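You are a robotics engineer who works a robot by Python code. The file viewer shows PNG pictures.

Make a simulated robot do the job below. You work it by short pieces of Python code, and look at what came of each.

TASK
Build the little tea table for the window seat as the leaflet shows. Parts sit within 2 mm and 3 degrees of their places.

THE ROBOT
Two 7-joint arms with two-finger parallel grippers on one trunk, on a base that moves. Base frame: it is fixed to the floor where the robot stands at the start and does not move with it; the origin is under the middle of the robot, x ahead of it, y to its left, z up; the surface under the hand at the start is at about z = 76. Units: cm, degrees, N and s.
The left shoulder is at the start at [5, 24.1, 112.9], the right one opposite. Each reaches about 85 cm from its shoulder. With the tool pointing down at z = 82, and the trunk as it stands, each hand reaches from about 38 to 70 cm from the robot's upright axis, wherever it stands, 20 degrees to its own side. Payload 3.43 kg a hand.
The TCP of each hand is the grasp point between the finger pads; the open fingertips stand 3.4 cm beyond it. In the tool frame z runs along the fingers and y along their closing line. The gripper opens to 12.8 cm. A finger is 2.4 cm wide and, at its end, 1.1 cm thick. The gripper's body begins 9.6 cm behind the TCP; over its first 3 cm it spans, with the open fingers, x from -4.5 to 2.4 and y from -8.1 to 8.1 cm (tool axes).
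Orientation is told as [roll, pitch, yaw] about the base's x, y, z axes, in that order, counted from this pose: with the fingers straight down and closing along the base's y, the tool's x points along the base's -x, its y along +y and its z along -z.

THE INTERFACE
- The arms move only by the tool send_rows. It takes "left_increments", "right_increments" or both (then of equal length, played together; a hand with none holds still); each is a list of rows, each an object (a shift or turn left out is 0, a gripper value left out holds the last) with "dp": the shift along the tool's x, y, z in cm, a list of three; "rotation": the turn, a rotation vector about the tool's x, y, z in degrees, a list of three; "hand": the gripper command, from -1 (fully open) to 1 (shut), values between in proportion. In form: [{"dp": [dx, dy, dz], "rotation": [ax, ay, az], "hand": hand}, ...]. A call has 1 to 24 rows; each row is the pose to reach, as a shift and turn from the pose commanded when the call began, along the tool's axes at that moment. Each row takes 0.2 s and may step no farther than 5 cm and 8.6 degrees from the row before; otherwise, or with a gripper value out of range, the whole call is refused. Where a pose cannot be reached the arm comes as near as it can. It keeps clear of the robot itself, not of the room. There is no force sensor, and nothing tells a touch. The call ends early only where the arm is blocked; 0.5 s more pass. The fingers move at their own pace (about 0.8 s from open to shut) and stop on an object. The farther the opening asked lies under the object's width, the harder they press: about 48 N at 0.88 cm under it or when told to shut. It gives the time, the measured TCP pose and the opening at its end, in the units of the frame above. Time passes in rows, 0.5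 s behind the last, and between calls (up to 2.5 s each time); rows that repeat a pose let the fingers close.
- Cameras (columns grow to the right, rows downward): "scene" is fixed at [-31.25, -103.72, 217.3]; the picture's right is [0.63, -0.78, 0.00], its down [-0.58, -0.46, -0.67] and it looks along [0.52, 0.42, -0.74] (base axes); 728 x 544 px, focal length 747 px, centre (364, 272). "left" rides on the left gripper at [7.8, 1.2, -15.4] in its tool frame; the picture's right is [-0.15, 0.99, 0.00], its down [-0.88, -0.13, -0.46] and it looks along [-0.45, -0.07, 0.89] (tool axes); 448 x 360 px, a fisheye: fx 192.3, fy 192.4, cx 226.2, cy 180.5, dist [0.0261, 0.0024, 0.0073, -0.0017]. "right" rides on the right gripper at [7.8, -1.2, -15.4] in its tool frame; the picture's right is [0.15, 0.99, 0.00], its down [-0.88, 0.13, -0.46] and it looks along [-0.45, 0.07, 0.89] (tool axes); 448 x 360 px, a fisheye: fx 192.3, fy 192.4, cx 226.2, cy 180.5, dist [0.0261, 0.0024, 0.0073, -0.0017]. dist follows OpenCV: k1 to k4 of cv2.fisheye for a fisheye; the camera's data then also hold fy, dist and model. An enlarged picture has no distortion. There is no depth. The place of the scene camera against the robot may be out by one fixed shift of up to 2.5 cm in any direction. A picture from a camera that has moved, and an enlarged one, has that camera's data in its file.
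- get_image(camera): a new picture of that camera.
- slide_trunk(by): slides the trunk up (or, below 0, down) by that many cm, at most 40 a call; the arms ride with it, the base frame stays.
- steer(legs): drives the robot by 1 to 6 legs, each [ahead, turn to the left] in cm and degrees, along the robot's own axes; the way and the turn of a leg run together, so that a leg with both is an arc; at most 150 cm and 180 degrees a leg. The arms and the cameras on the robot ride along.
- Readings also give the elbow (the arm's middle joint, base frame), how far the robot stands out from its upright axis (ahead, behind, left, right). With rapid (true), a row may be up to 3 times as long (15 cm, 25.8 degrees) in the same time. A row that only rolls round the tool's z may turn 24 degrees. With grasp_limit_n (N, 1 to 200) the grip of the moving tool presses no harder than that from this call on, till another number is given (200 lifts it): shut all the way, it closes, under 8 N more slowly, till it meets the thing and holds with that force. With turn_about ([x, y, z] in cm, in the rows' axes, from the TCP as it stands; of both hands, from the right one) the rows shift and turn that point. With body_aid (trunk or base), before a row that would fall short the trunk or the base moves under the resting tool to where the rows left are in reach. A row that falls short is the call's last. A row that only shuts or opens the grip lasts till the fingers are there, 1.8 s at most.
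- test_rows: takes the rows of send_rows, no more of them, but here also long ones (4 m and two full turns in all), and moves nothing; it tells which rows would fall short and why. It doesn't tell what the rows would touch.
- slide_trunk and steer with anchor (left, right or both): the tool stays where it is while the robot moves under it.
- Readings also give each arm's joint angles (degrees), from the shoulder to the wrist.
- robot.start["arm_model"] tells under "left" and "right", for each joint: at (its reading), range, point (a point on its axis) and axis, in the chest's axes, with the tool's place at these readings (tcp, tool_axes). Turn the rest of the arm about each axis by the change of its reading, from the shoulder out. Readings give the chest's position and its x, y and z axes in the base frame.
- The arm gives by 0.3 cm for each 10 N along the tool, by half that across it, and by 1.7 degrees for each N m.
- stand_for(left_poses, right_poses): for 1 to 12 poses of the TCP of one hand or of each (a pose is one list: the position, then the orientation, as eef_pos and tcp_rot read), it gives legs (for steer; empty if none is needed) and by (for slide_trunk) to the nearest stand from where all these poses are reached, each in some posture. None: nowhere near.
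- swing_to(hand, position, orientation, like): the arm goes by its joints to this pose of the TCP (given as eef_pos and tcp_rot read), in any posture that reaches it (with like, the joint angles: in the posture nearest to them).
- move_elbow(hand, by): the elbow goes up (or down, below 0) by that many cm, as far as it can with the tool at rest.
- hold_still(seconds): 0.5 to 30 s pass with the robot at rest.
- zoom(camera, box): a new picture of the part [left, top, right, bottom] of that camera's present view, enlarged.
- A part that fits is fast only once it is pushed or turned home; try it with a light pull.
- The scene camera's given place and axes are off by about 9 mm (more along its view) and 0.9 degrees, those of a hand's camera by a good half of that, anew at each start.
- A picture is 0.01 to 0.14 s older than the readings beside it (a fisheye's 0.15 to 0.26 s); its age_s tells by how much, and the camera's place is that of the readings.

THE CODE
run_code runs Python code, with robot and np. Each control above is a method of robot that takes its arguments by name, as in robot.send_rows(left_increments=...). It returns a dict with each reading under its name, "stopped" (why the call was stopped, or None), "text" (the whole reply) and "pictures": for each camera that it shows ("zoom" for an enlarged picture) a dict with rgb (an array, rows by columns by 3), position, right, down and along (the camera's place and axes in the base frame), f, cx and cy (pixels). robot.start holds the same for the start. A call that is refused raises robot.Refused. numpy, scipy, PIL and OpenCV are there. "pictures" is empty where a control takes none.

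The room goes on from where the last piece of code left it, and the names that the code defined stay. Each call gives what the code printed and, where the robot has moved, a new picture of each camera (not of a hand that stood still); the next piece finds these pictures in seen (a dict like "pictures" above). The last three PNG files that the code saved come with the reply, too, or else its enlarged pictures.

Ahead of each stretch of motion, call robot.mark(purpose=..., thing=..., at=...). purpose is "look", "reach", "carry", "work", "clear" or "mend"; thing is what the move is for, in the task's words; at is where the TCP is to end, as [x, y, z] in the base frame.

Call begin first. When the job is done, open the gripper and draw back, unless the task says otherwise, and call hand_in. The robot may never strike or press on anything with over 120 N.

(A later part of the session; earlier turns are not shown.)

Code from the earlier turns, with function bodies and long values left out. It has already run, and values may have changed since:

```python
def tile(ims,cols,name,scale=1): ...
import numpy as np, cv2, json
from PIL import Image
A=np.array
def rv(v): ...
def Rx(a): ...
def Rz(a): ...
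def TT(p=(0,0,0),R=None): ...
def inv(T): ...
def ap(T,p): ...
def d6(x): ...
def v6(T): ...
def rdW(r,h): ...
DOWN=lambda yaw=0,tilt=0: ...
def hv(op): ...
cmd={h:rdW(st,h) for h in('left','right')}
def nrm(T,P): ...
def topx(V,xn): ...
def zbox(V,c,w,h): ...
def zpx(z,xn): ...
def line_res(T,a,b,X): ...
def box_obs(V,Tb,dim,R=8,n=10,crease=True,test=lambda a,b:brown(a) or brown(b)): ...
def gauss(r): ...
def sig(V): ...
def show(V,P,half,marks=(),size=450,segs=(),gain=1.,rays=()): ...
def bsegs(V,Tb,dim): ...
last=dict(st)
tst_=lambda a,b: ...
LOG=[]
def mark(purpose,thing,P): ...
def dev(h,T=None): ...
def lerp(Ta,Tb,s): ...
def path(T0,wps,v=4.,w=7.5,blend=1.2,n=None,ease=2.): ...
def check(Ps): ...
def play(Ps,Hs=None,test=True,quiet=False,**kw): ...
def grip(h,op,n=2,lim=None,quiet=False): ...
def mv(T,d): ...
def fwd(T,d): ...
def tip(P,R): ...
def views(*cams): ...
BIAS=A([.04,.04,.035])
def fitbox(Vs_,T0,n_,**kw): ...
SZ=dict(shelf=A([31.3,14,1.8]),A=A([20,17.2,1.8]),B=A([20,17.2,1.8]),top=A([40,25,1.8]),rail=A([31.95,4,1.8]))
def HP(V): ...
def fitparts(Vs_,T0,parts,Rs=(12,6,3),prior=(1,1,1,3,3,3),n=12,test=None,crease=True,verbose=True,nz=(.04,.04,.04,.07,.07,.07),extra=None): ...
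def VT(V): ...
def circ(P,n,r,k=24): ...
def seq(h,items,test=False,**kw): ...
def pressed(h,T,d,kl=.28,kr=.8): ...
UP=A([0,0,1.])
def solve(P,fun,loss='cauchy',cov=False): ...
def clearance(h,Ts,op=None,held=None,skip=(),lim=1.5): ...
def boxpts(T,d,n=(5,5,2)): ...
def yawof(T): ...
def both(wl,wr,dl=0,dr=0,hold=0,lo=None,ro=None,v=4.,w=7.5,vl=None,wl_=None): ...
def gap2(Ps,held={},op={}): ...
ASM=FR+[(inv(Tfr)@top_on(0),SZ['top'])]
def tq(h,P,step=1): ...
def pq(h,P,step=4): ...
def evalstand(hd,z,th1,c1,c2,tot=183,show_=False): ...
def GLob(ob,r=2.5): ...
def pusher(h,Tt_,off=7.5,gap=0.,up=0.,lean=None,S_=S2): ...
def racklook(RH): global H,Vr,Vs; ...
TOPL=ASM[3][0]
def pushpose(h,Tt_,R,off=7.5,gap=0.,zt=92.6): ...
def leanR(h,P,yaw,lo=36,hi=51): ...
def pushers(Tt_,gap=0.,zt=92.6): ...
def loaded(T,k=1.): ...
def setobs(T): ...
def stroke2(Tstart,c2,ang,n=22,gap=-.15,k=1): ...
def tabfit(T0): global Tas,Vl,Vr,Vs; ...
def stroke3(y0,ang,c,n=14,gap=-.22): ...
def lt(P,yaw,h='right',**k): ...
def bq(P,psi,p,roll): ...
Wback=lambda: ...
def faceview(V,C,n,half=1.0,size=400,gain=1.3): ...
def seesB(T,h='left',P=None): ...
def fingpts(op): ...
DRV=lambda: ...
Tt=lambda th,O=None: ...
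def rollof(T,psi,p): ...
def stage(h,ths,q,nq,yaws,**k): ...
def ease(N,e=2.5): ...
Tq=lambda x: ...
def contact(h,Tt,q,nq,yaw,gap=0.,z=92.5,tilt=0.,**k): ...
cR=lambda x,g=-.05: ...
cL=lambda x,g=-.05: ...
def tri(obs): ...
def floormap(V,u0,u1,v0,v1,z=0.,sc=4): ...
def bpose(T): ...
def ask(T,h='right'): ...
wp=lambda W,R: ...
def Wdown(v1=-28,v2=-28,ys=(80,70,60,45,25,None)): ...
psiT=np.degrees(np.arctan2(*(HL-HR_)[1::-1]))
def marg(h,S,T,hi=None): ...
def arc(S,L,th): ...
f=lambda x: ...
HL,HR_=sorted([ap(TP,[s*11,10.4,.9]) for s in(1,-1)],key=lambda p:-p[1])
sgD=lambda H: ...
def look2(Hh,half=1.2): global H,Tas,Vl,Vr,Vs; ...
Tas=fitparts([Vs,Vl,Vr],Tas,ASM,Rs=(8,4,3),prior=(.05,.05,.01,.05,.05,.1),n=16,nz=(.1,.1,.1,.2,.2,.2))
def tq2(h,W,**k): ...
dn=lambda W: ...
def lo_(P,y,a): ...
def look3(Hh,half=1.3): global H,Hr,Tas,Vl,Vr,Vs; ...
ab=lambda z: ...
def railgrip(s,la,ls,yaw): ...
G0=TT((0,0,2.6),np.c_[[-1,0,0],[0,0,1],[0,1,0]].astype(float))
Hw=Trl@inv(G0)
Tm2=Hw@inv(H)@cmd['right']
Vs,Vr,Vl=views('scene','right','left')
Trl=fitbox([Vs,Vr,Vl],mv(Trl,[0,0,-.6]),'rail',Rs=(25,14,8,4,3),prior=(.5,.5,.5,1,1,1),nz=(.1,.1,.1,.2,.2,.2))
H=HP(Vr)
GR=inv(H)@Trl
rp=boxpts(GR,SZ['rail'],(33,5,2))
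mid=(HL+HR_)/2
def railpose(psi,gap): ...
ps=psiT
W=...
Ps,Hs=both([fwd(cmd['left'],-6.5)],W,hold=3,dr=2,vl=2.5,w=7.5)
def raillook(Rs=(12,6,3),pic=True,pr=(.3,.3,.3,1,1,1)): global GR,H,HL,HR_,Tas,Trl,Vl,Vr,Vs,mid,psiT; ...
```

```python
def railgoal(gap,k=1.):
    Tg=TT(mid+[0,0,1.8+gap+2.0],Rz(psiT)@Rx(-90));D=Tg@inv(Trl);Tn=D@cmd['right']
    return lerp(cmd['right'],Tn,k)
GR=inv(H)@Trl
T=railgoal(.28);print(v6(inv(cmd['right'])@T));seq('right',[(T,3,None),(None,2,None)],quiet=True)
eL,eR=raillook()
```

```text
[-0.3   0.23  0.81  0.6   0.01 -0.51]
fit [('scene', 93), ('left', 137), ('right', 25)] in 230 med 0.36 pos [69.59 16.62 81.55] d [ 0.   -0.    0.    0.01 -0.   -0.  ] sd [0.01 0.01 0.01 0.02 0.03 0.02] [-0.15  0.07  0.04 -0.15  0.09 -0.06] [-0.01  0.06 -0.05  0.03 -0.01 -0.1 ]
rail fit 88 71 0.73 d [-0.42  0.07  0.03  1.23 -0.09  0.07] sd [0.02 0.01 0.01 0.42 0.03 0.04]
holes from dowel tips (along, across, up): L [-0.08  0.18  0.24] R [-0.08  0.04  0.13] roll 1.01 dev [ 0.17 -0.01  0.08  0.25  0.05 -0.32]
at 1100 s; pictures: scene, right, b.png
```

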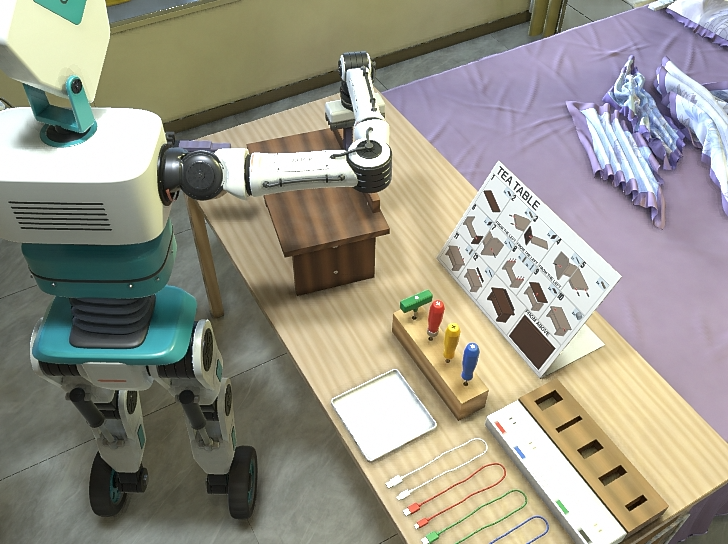

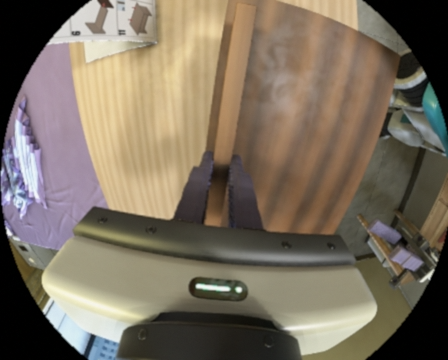

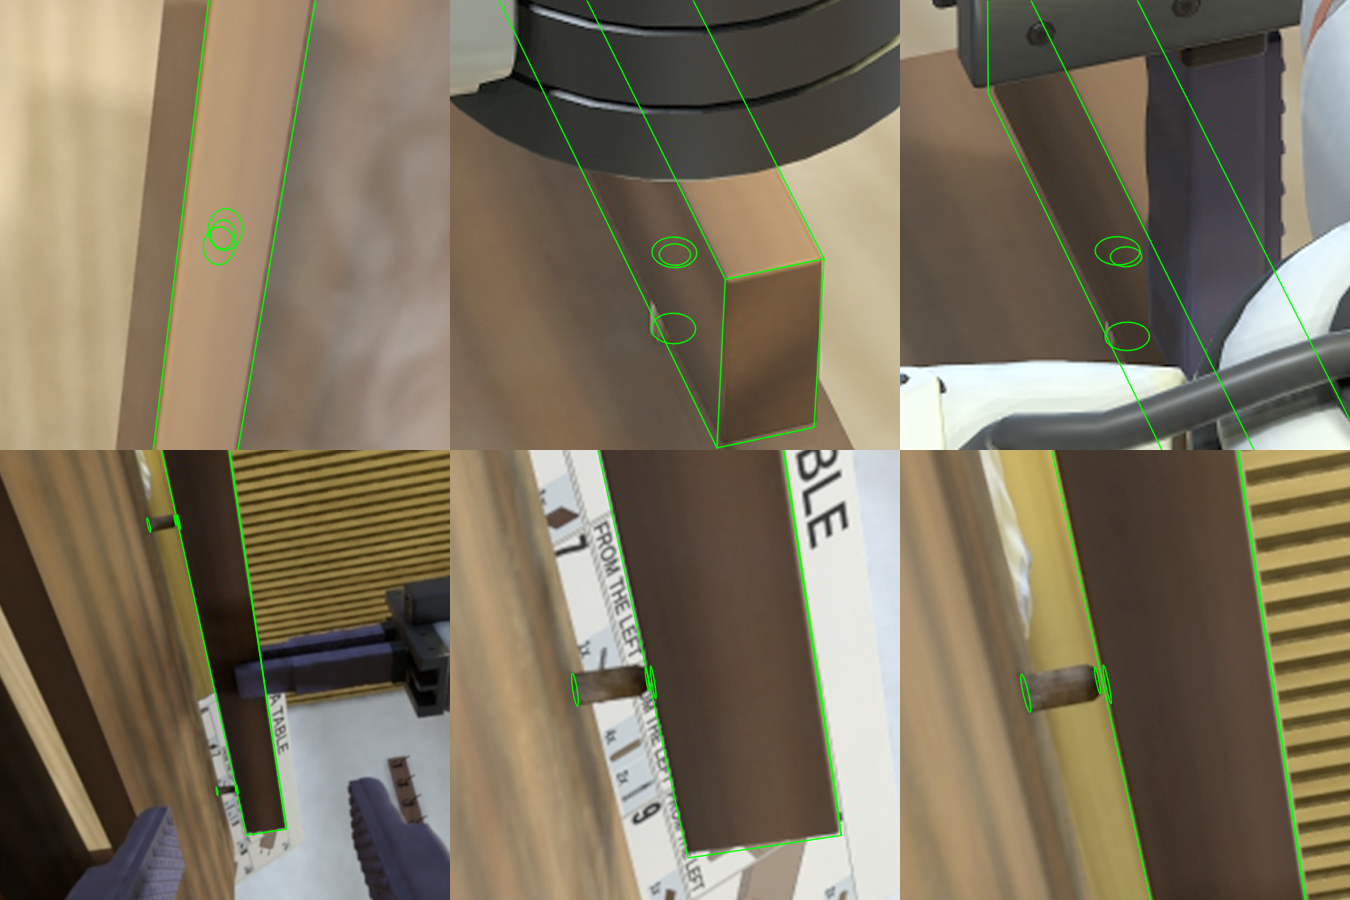

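```python
Rg=Rz(psiT)
def rerr(T): return Rg.T@(ap(T,[11,2,0])-HL-[0,0,1.8]),Rg.T@(ap(T,[-11,2,0])-HR_-[0,0,1.8]),np.degrees((Rg.T@T[:3,1])[1]).round(2)
T_prev=TT(mid+Rg@[-.305,-.185+.021,1.8+1.085+2.0],Rz(psiT-.5)@Rx(-90+.6))
r_prev=rdW(LOG[-2][0],'right');T_pred=rdW(last,'right')@inv(r_prev)@T_prev;print('by readings',rerr(T_pred),dev('right'))
def railfit(Vv,T0,Rs=(10,6,4,3),pr=(.3,.3,.3,.35,.4,.4)):
    T=T0.copy();d=SZ['rail']-BIAS
    for R in Rs:
        ob=[(VT(V),sig(V),a*d,b*d,X,V['cam']) for V in Vv for V,a,b,X in box_obs(V,T,d,R=R,n=24,test=tst_)]
        fun=lambda p:[gauss(p['x']/A(pr))]+[line_res(C,ap(T0@d6(p['x']),a),ap(T0@d6(p['x']),b),X)/s for C,s,a,b,X,c in ob]
        p,sd,r=solve({'x':v6(inv(T0)@T)},fun);T=T0@d6(p['x'])
    print([(c[0],((a+b)/2).round().astype(int).tolist(),len(X),round(float(np.median(line_res(C,ap(T,a),ap(T,b),X)/s)),1)) for C,s,a,b,X,c in ob]);print('  ',rerr(T),sd['x']);return T
T2=railfit([Vs,Vl],T_pred)
sg=lambda V,T:bsegs(V,T,SZ['rail']-BIAS)+sum([circ(P+[0,0,1.8],UP,.28)+circ(P,UP,.4) for P in(HL,HR_)],[])
tile([show(Vs,ap(T2,[-15,0,0]),3,size=520,segs=sg(Vs,T2),gain=1.4),show(Vs,ap(T2,[13.5,2,0]),3,size=520,segs=sg(Vs,T2),gain=1.6),show(Vl,ap(T2,[-13.5,1,0]),3.5,size=520,segs=sg(Vl,T2),gain=1.3),show(Vl,ap(T2,[13.5,1,0]),3.5,size=520,segs=sg(Vl,T2),gain=1.3)],2,'b.png')
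```

```text
by readings (array([0.09, 0.24, 0.28]), array([0.09, 0.21, 0.21]), np.float64(-0.1)) [ 0.13  0.06 -0.05  0.18  0.02 -0.36]
[('s', [0, -2, -1], 1, -1.1), ('s', [0, -2, 1], 4, -0.4), ('s', [0, 2, 1], 1, 0.9), ('s', [-16, 0, -1], 2, 0.6), ('s', [-16, 0, 1], 1, -1.5), ('s', [-16, -2, 0], 2, -2.3), ('s', [-16, 2, 0], 2, 1.1), ('l', [0, -2, -1], 21, -0.8), ('l', [0, -2, 1], 21, -0.2), ('l', [0, 2, 1], 23, 0.5), ('l', [16, 0, -1], 2, 0.1), ('l', [-16, 0, 1], 2, 0.9), ('l', [-16, -2, 0], 2, 1.1), ('l', [16, -2, 0], 2, -0.6), ('l', [16, 2, 0], 2, -2.8)]
   (array([-0.08,  0.14,  0.23]), array([-0.08, -0.  ,  0.14]), np.float64(0.56)) [0.02 0.01 0.02 0.36 0.06 0.04]
at 1100 s; pictures: b.png
```

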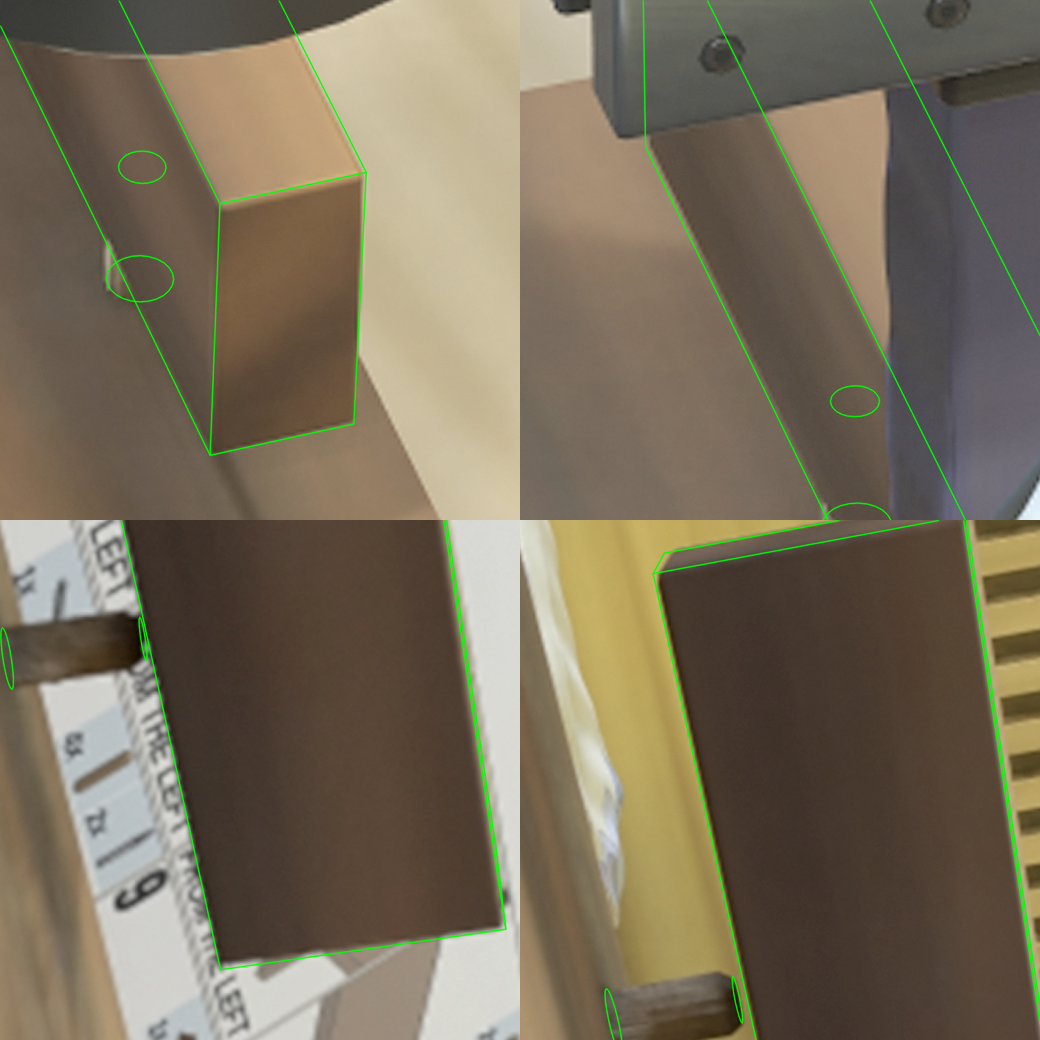

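```python
Trl=T2;T0=cmd['right'];c=Trl[:3,3]
D=TT(c+Rg@[.1,-.075,0],Rz(-.33)@rv(.2*Rg[:,1]))@TT(-c);T0=D@T0
Tcontact=mv(T0,[0,0,-.18]);mark('work','rail',mv(Tcontact,[0,0,-1.8]))
seq('right',[(T0,1,None),(None,1,None),(mv(Tcontact,[0,0,-.2]),2,None),(mv(Tcontact,[0,0,-.9]),3,None),(None,1,None)])
def look4(T0):
    global Vs,Vr,Vl,Trl,Tas,HL,HR_,mid
    Vs,Vl=views('scene','left')
    Tas=fitparts([Vs,Vl],Tas,ASM,Rs=(8,4,3),prior=(.1,.1,.01,.1,.1,.2),n=16,nz=(.1,.1,.1,.2,.2,.2),verbose=True)
    TP=Tas@TOPL;HL,HR_=sorted([ap(TP,[s*11,10.4,.9]) for s in(1,-1)],key=lambda p:-p[1]);mid=(HL+HR_)/2
    Trl=railfit([Vs,Vl],T0,Rs=(16,10,6,4,3),pr=(.2,.4,.2,.5,.4,1.))
    tile([show(Vs,ap(Trl,[-14,1,0]),3.5,size=450,segs=sg(Vs,Trl),gain=1.4),show(Vl,HR_+[0,0,1.5],3.5,size=450,segs=sg(Vl,Trl),gain=1.3),show(Vl,HL+[0,0,1.5],3.5,size=450,segs=sg(Vl,Trl),gain=1.3)],3,'b.png')
look4(mv(D@Trl,[0,0,-.6]))
```

```text
R t 1101.9 tip [79.7  14.85 97.88] dev [ 0.11 -0.24  0.46  0.24  0.31 -0.33] cam  op 1.74 q [-42, 93, 45, 98, 93, -92, -9]
fit [('scene', 93), ('left', 145)] in 215 med 0.4 pos [69.6  16.62 81.55] d [ 0.   -0.01  0.   -0.01 -0.01 -0.02] sd [0.01 0.01 0.01 0.02 0.03 0.02] [-0.11  0.06 -0.   -0.09  0.06 -0.06]
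[('s', [0, -2, -1], 2, -0.7), ('s', [0, -2, 1], 5, -0.4), ('s', [-16, 0, -1], 2, -0.2), ('s', [-16, 0, 1], 1, -1.9), ('s', [-16, -2, 0], 2, -1.7), ('s', [-16, 2, 0], 1, 1.5), ('l', [0, -2, -1], 21, -1.7), ('l', [0, -2, 1], 21, -0.5), ('l', [0, 2, 1], 23, 0.7), ('l', [16, 0, -1], 2, 0.9), ('l', [-16, 0, 1], 2, 1.7), ('l', [-16, -2, 0], 2, 1.3), ('l', [16, -2, 0], 2, -0.6), ('l', [16, 2, 0], 2, -2.4)]
   (array([-0.01,  0.13, -0.36]), array([-0.01,  0.13, -0.37]), np.float64(1.57)) [0.03 0.01 0.02 0.46 0.06 0.04]
at 1102 s; pictures: scene, right, b.png
```

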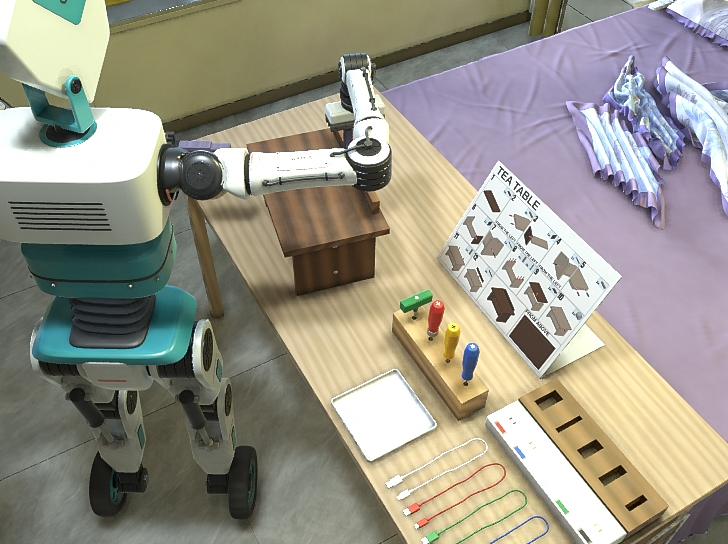

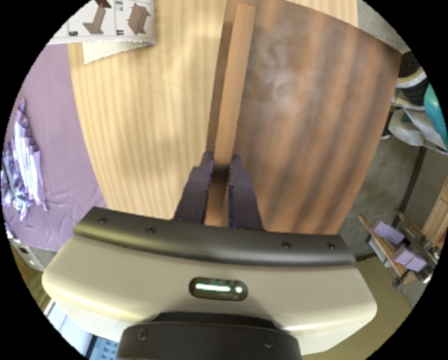

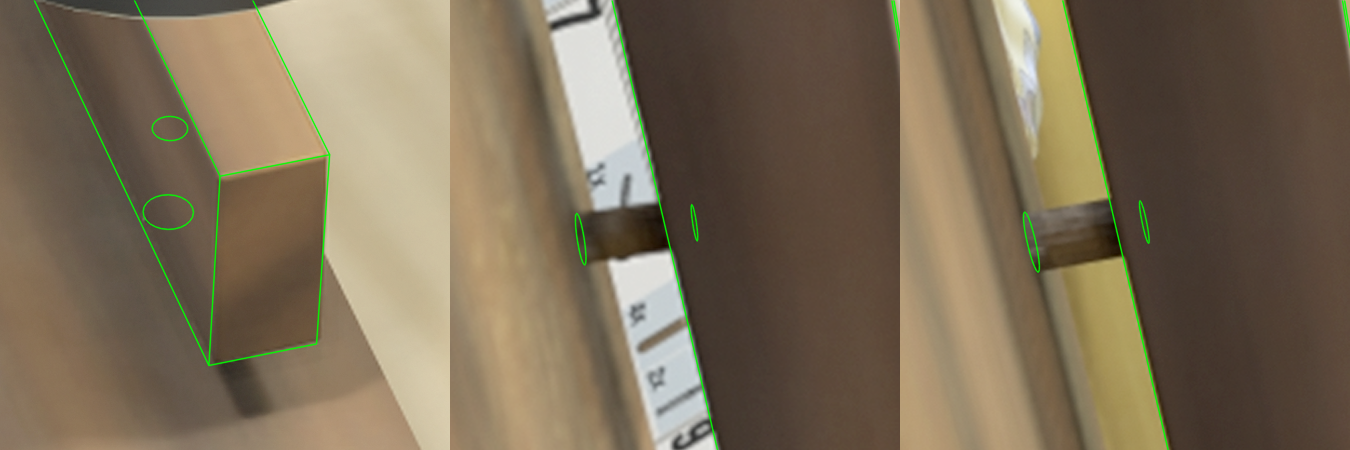

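```python
Tin=mv(Tcontact,[0,0,-.95])
seq('right',[(pressed('right',Tin,1.8,kl=.13,kr=.55),6,None),(None,1,None)])
look4(mv(Trl,[0,0,-.55]));print(last['right_opening'])
```

```text
R t 1103.4 tip [79.48 14.77 96.03] dev [ 0.21 -0.09  1.79  0.27 -1.07 -0.43] cam  op 1.74 q [-42, 93, 44, 98, 92, -91, -9]
fit [('scene', 95), ('left', 132)] in 209 med 0.39 pos [69.6  16.62 81.56] d [ 0.   -0.    0.   -0.01  0.   -0.01] sd [0.01 0.01 0.01 0.02 0.03 0.02] [-0.15  0.14 -0.06 -0.19  0.04 -0.11]
[('s', [0, -2, -1], 3, -0.2), ('s', [0, -2, 1], 6, -0.6), ('s', [-16, 0, -1], 2, -1.7), ('s', [-16, -2, 0], 2, -1.3), ('l', [0, -2, -1], 21, -1.1), ('l', [0, -2, 1], 21, -0.3), ('l', [0, 2, 1], 22, 1.3), ('l', [16, 0, -1], 2, 0.8), ('l', [-16, 0, 1], 2, 2.2), ('l', [16, 0, 1], 1, 1.5), ('l', [-16, -2, 0], 2, -0.1), ('l', [16, -2, 0], 2, -1.9), ('l', [16, 2, 0], 2, -3.1)]
   (array([-0.01,  0.19, -0.94]), array([-0.01,  0.19, -0.92]), np.float64(2.65)) [0.02 0.01 0.02 0.44 0.05 0.04]
1.74
at 1103 s; pictures: scene, right, b.png
```

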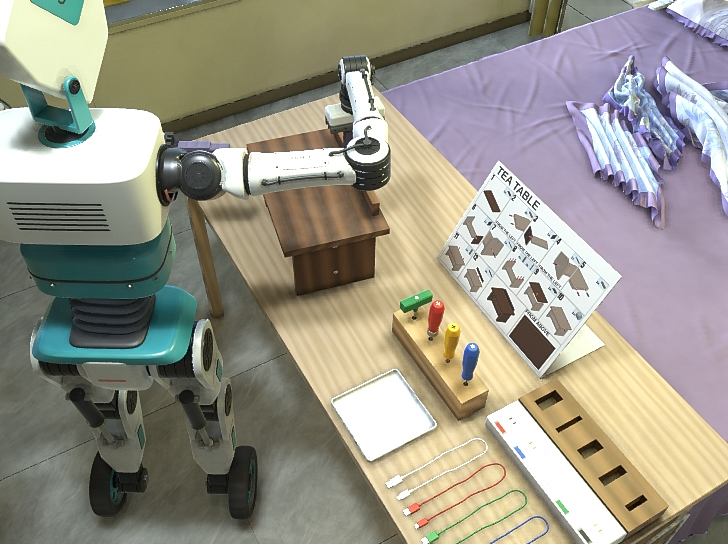

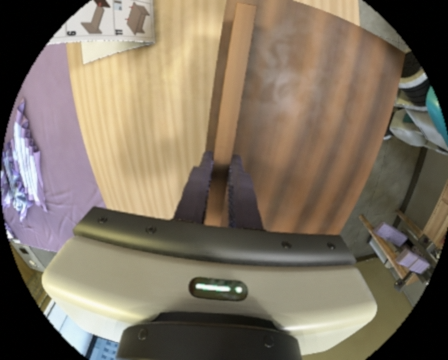

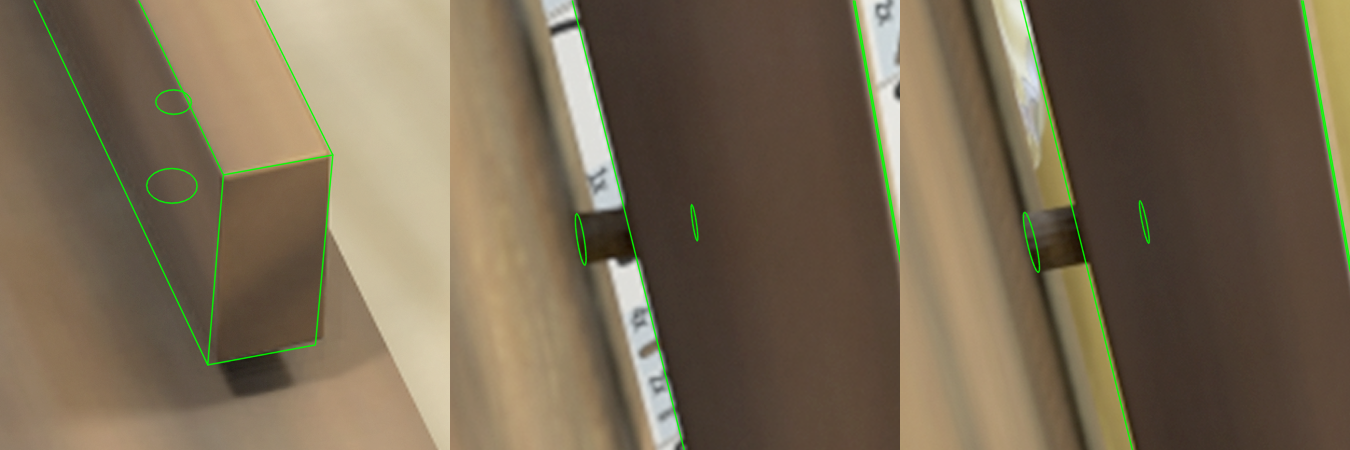

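```python
Tin=mv(Tcontact,[0,0,-1.3])
seq('right',[(pressed('right',Tin,2.5,kl=.13,kr=.55),4,None),(None,1,None)])
look4(mv(TT(Trl[:3,3],Rz(psiT)@Rx(-90)),[0,0,-.3]));zt=Trl[2,3]
Vr,=views('right');print('rail centre in tool',ap(inv(rdW(last,'right')),Trl[:3,3]))
Rp=DOWN(yawof(cmd['right']));print(yawof(cmd['right']))
top=lambda P,z,y=None:tip([P[0],P[1],P[2]+4+z],Rp if y is None else DOWN(y))
print(tq2('right',[Tin,top(mid,2),top(HL,1.5),pressed('right',top(HL,0),2.6),top(HL,1.5),top(HR_,1.5),pressed('right',top(HR_,0),2.6)]))
```

```text
R t 1104.5 tip [79.4  14.74 94.98] dev [ 0.43  0.04  2.35  0.3  -1.41 -0.43] cam  op 1.74 q [-43, 93, 43, 98, 93, -90, -9]
fit [('scene', 93), ('left', 129)] in 204 med 0.32 pos [69.6  16.62 81.56] d [-0.    0.    0.    0.   -0.    0.01] sd [0.01 0.01 0.01 0.02 0.03 0.02] [-0.15  0.08 -0.03 -0.17 -0.02 -0.05]
[('s', [0, -2, -1], 3, -0.2), ('s', [0, -2, 1], 6, -0.0), ('s', [-16, 0, -1], 2, 0.6), ('s', [-16, -2, 0], 2, -1.8), ('l', [0, -2, -1], 21, -3.2), ('l', [0, -2, 1], 21, -0.3), ('l', [0, 2, 1], 22, 0.7), ('l', [16, 0, -1], 2, 0.7), ('l', [-16, 0, 1], 2, 1.3), ('l', [16, 0, 1], 1, 1.1), ('l', [-16, -2, 0], 2, 2.0), ('l', [16, -2, 0], 2, -1.0), ('l', [16, 2, 0], 2, -1.9)]
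   (array([-0.01,  0.04, -1.18]), array([-0.01,  0.06, -1.14]), np.float64(0.44)) [0.02 0.01 0.02 0.35 0.05 0.04]
rail centre in tool [0.34 0.11 2.95]
78.53471223061908
OK
at 1105 s; pictures: scene, right, b.png
```

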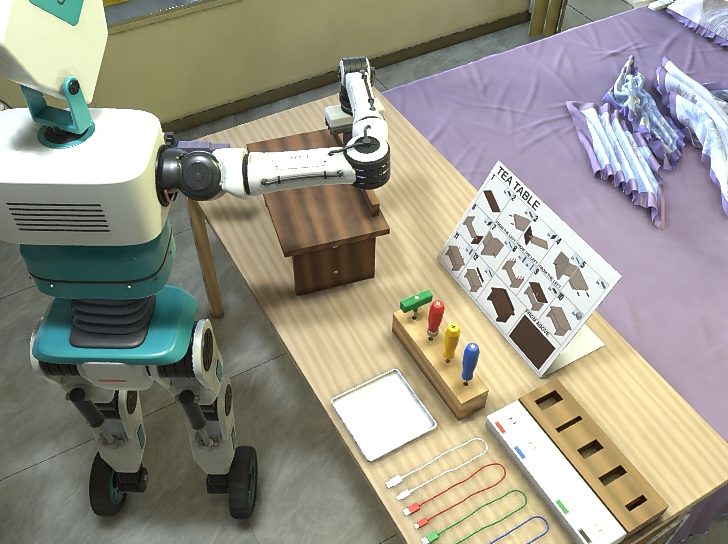

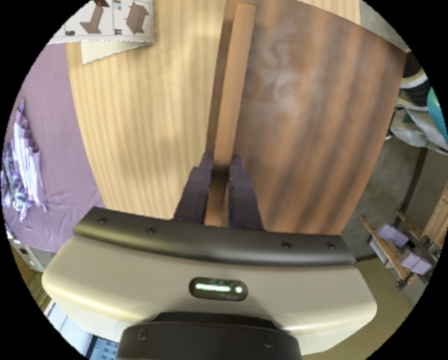

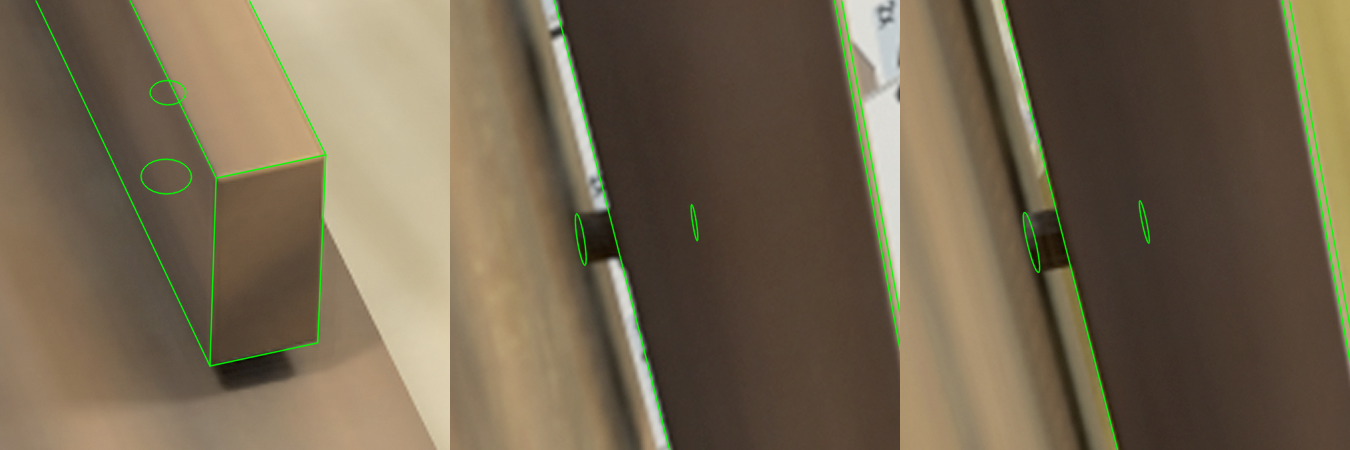

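```python
Trel=TT(rdW(last,'right')[:3,3]+[-.1,0,.0],Tcontact[:3,:3])
seq('right',[(Trel,2,None),(None,2,3.2)],quiet=True);assert last['right_opening']>2.7
near=Rg[:,1]*.12
PL=HL+near-1.0*Rg[:,0];PR_=HR_+near+1.0*Rg[:,0]
P=path(cmd['right'],[(top(mid,1.6),2.),top(PL,1.7),(top(PL,.75),1.2)],v=3.5);Hs=[None]*len(P);Hs[3]=hv(0)
print([ap(T,[0,0,3.4]).round(1).tolist() for T in P])
mark('work','rail',top(PL,0));play({'right':P+[P[-1]]},{'right':Hs+[None]},quiet=True);assert last['right_opening']<.2
seq('right',[(pressed('right',top(PL,.05),2.4,kl=.14,kr=.65),7,None),(None,1,None)])
look4(mv(Trl,[0,0,-.3]))
```

```text
[[79.8, 14.8, 97.8], [79.8, 14.6, 99.1], [79.9, 15.4, 100.4], [80.4, 17.8, 100.8], [81.0, 20.9, 100.8], [81.6, 23.8, 100.8], [81.7, 24.3, 100.1], [81.7, 24.3, 99.9]]
R t 1109.5 tip [81.43 24.13 96.78] dev [ 0.47  0.02  2.58  0.14 -1.34 -0.53] cam  op 0.01 q [-50, 118, 38, 80, 110, -79, -11]
fit [('scene', 81), ('left', 132)] in 192 med 0.34 pos [69.59 16.59 81.56] d [-0.01 -0.03 -0.   -0.06  0.01 -0.02] sd [0.01 0.02 0.01 0.03 0.03 0.03] [-0.15  0.04  0.01 -0.18  0.03 -0.17]
[('s', [0, -2, -1], 19, 0.0), ('s', [0, -2, 1], 19, -0.2), ('s', [-16, 0, -1], 2, -1.5), ('s', [16, 0, 1], 2, -2.0), ('s', [-16, -2, 0], 2, -0.8), ('l', [0, -2, -1], 22, -2.0), ('l', [0, -2, 1], 22, 0.2), ('l', [0, 2, 1], 16, 2.2), ('l', [16, 0, -1], 2, 0.4), ('l', [-16, 0, 1], 2, 2.1), ('l', [16, 0, 1], 1, 1.1), ('l', [-16, -2, 0], 2, 0.4), ('l', [16, 2, 0], 1, -4.1)]
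   (array([ 0.01,  0.15, -1.49]), array([ 0.01,  0.16, -1.19]), np.float64(2.18)) [0.02 0.01 0.01 0.44 0.04 0.04]
at 1110 s; pictures: scene, right, b.png
```

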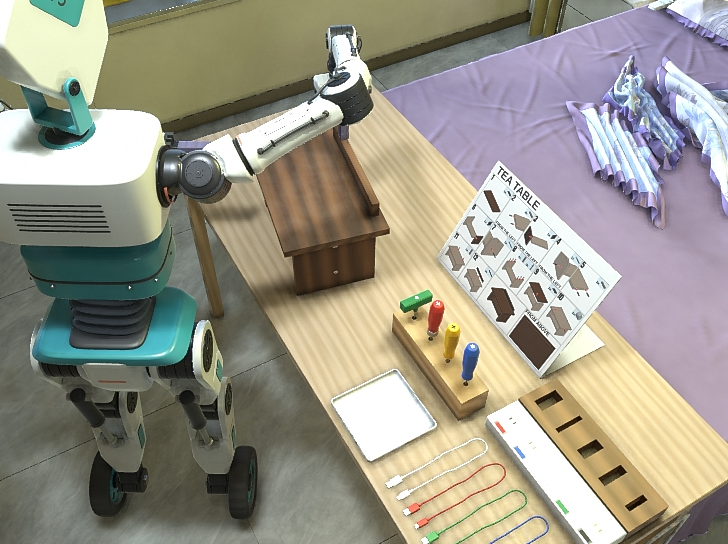

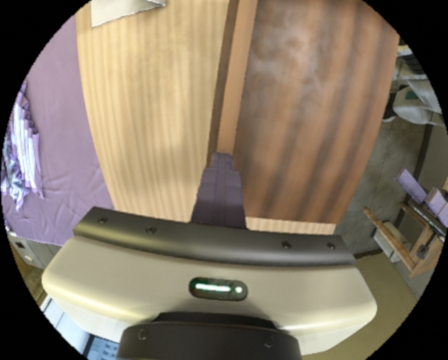

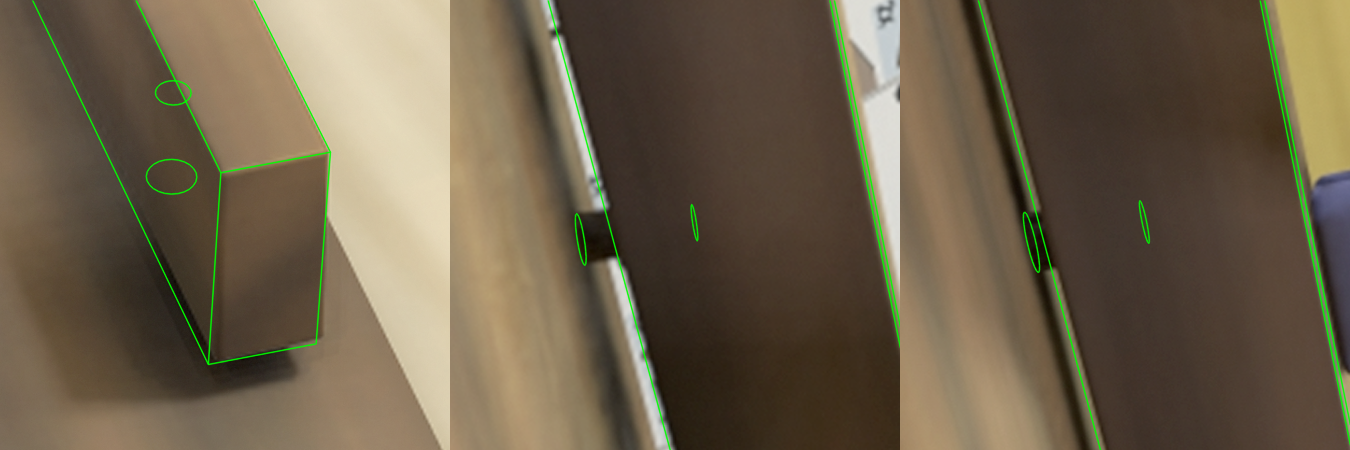

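```python
def press_at(Pa,Pb,gap,d,z0=.4):
    """leaves the press at Pa and presses at Pb, where the rail stands gap too high"""
    P=[top(Pa,z0)]+path(top(Pa,z0),[(top(Pa,1.5),1.5),top(Pb,1.5),(top(Pb,gap+.1),1.2)],v=4,ease=1)
    Tp=pressed('right',top(Pb,0),d,kl=.14,kr=.62);P+=[lerp(P[-1],Tp,x) for x in ease(6,1.5)]+[Tp]
    mark('work','rail',top(Pb,0));play({'right':P})
press_at(PL,PR_,.62,2.6)
look4(TT(Trl[:3,3]-[0,0,.25],Rz(psiT)@Rx(-90)))
```

```text
R t 1112.8 tip [77.21  4.69 96.56] dev [ 0.4  -0.28  2.72  0.78 -1.63 -0.44] cam  op 0.01 q [-42, 70, 61, 108, 82, -110, -18]
fit [('scene', 71), ('left', 82)] in 110 med 0.53 pos [69.6  16.62 81.56] d [ 0.01  0.03  0.    0.06 -0.02  0.01] sd [0.01 0.01 0.01 0.02 0.03 0.02] [-0.16 -0.09  0.12 -0.37 -0.22  0.35]
[('s', [0, -2, -1], 2, 0.2), ('s', [0, -2, 1], 7, 0.0), ('s', [16, 0, 1], 2, -0.7), ('l', [0, -2, -1], 21, -0.8), ('l', [0, -2, 1], 19, 0.6), ('l', [16, 0, -1], 2, -0.5), ('l', [-16, 0, 1], 2, -0.5), ('l', [16, 0, 1], 1, 0.6), ('l', [-16, -2, 0], 2, 0.4), ('l', [16, -2, 0], 2, -3.5), ('l', [16, 2, 0], 2, 1.5)]
   (array([-0.07,  0.14, -1.6 ]), array([-0.07,  0.12, -1.93]), np.float64(2.51)) [0.02 0.01 0.02 0.35 0.07 0.04]
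at 1113 s; pictures: scene, right, b.png
```

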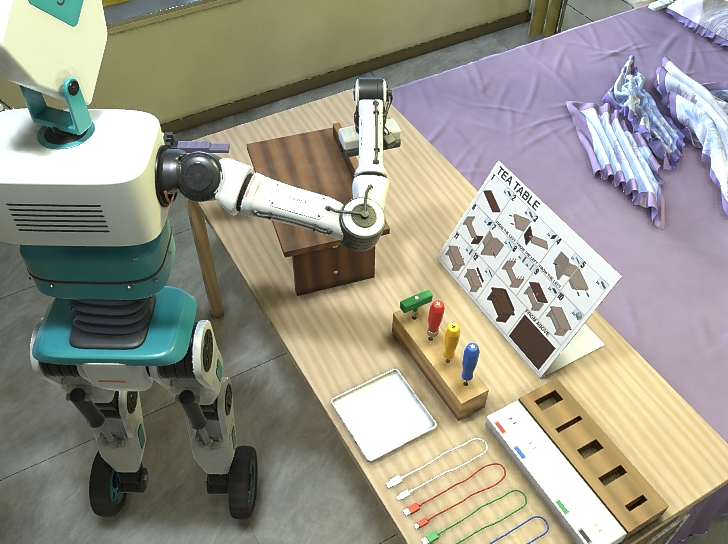

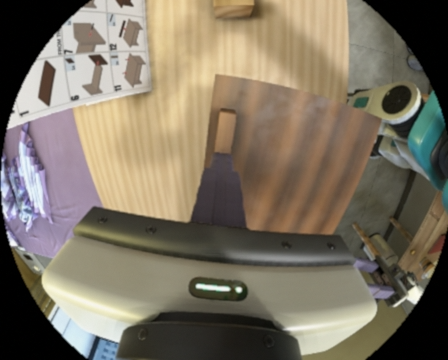

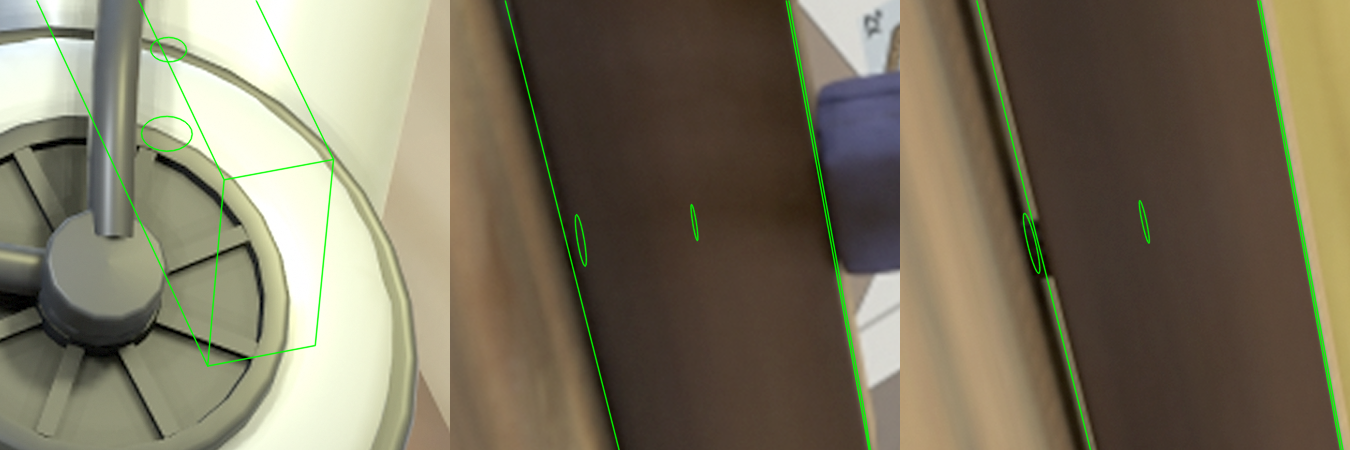

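```python
press_at(PR_,PL+.8*Rg[:,0],.3,2.75,z0=.15)
look4(TT(mid+[0,0,2.0],Rz(psiT)@Rx(-90)))
```

```text
R t 1116.1 tip [81.55 24.88 96.38] dev [ 0.33  0.19  2.66  0.6  -1.64 -0.43] cam  op 0.01 q [-53, 119, 41, 79, 110, -78, -11]
fit [('scene', 86), ('left', 121)] in 185 med 0.28 pos [69.59 16.6  81.56] d [-0.01 -0.02 -0.   -0.04  0.01 -0.  ] sd [0.01 0.02 0.01 0.03 0.03 0.02] [-0.23  0.16 -0.01 -0.11  0.01 -0.12]
[('s', [0, -2, -1], 20, 0.0), ('s', [0, -2, 1], 20, -0.1), ('s', [-16, 0, -1], 2, -0.4), ('s', [16, 0, 1], 2, -0.9), ('s', [-16, -2, 0], 2, 0.1), ('s', [16, -2, 0], 1, -1.5), ('l', [0, -2, -1], 22, -0.7), ('l', [0, -2, 1], 22, 2.4), ('l', [0, 2, 1], 8, -1.2), ('l', [16, 0, -1], 2, -0.4), ('l', [-16, 0, 1], 2, 1.3), ('l', [-16, -2, 0], 2, -0.5), ('l', [16, -2, 0], 2, 0.9)]
   (array([ 0.02,  0.11, -1.94]), array([ 0.02,  0.13, -1.76]), np.float64(1.84)) [0.02 0.01 0.02 0.42 0.03 0.05]
at 1116 s; pictures: scene, right, b.png
```

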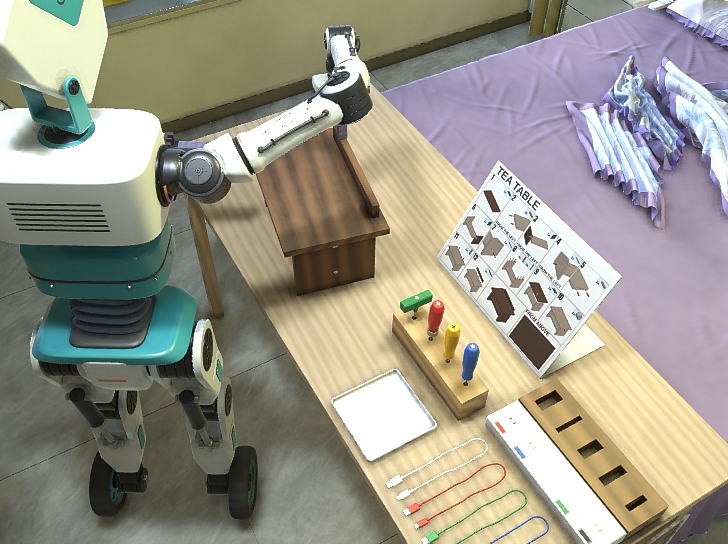

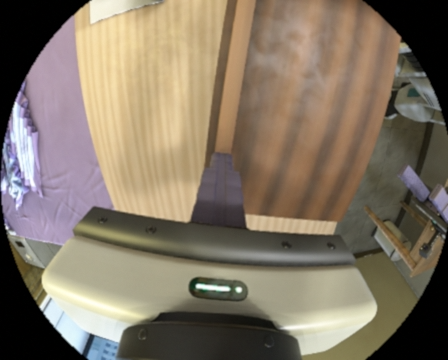

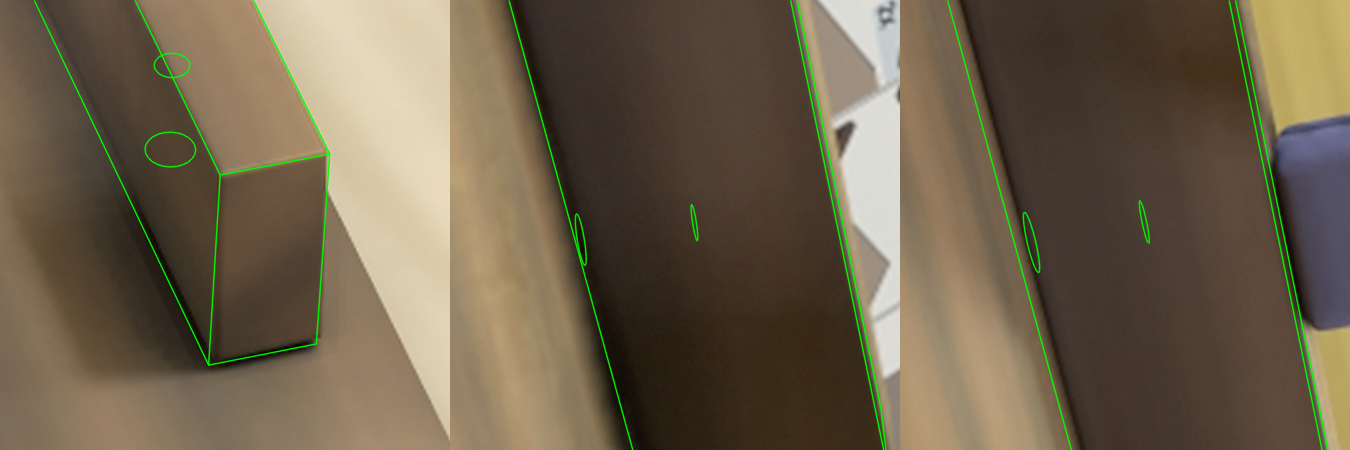

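```python
def stripview(V,a,b,n,h0,h1,sc=45,vs=4,gain=1.6):
    """the upright plane through a-b, flattened; heights stretched vs times"""
    T=VT(V);L=np.linalg.norm(b-a);out=[];k=int(np.ceil(L/6))
    for i in range(k):
        s=np.linspace(i/k,(i+1)/k,int(L/k*sc),endpoint=False);hs=np.arange(h1,h0,-1/sc/vs)
        Pg=a+s[None,:,None]*(b-a)+hs[:,None,None]*UP;c=Pg.reshape(-1,3).mean(0)
        x=nrm(T,c);w=10/np.linalg.norm(c-T[:3,3])*V['p']['f'];z=zbox(V,topx(V,x),w,w);px=zpx(z,nrm(T,Pg)).astype(np.float32)
        out.append(cv2.remap(z['rgb'],px[...,0],px[...,1],cv2.INTER_CUBIC))
    im=np.hstack(out);im=(255*(im/255.)**(1/gain)).astype(np.uint8)
    for h in np.arange(np.ceil(h0*5)/5,h1,.2):
        y=int((h1-h)*sc*vs);cv2.line(im,(0,y),(14,y),(0,255,0),1);cv2.line(im,(im.shape[1]-14,y),(im.shape[1],y),(0,255,0),1);cv2.putText(im,'%.1f'%h,(16,y+4),0,.4,(0,255,0),1)
    return im
def joint():
    a,b=mid+Rg@[17.5,.9,0],mid+Rg@[-17.5,.9,0]
    Image.fromarray(np.vstack([stripview(Vl,a,b,None,3.5,4.7),stripview(Vl,a,b,None,-.5,.7,gain=2.),stripview(Vs,a,b,None,-.5,.7,gain=2.)])).save('b.png')
joint()
```

```text
at 1116 s; pictures: b.png
```

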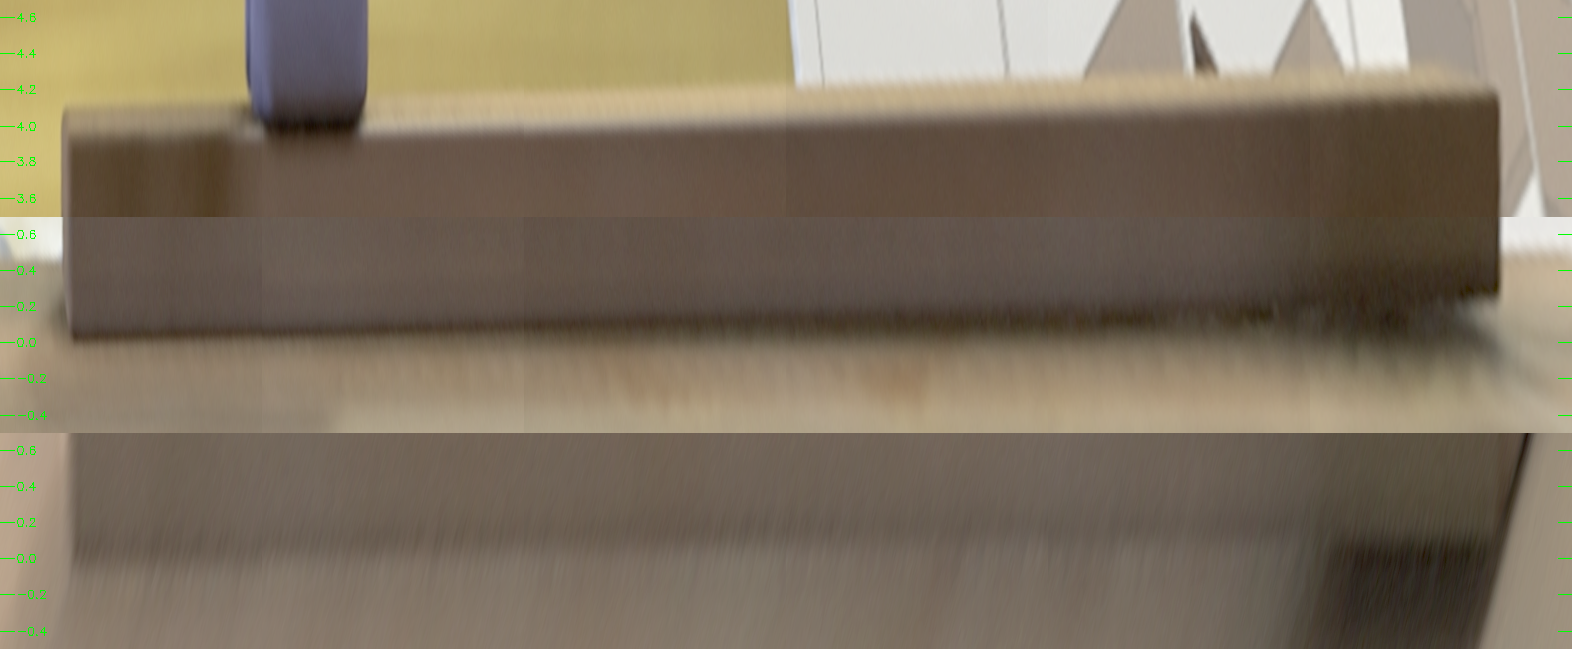

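```python
press_at(PL+.8*Rg[:,0],HR_+near,.25,2.95,z0=.05)
Tl_keep=Vl['T'].copy()
Vs,Vl=views('scene','left');Vl['T']=Tl_keep;joint();print('tips z',ap(rdW(last,'right'),[0,0,3.4])-HR_)
```

```text
R t 1119.7 tip [76.95  3.7  96.22] dev [ 0.33 -0.25  2.67  0.22 -1.94 -0.44] cam  op 0.01 q [-43, 69, 63, 109, 81, -111, -19]
tips z [-0.08 -0.24  3.72]
at 1120 s; pictures: scene, right, b.png
```

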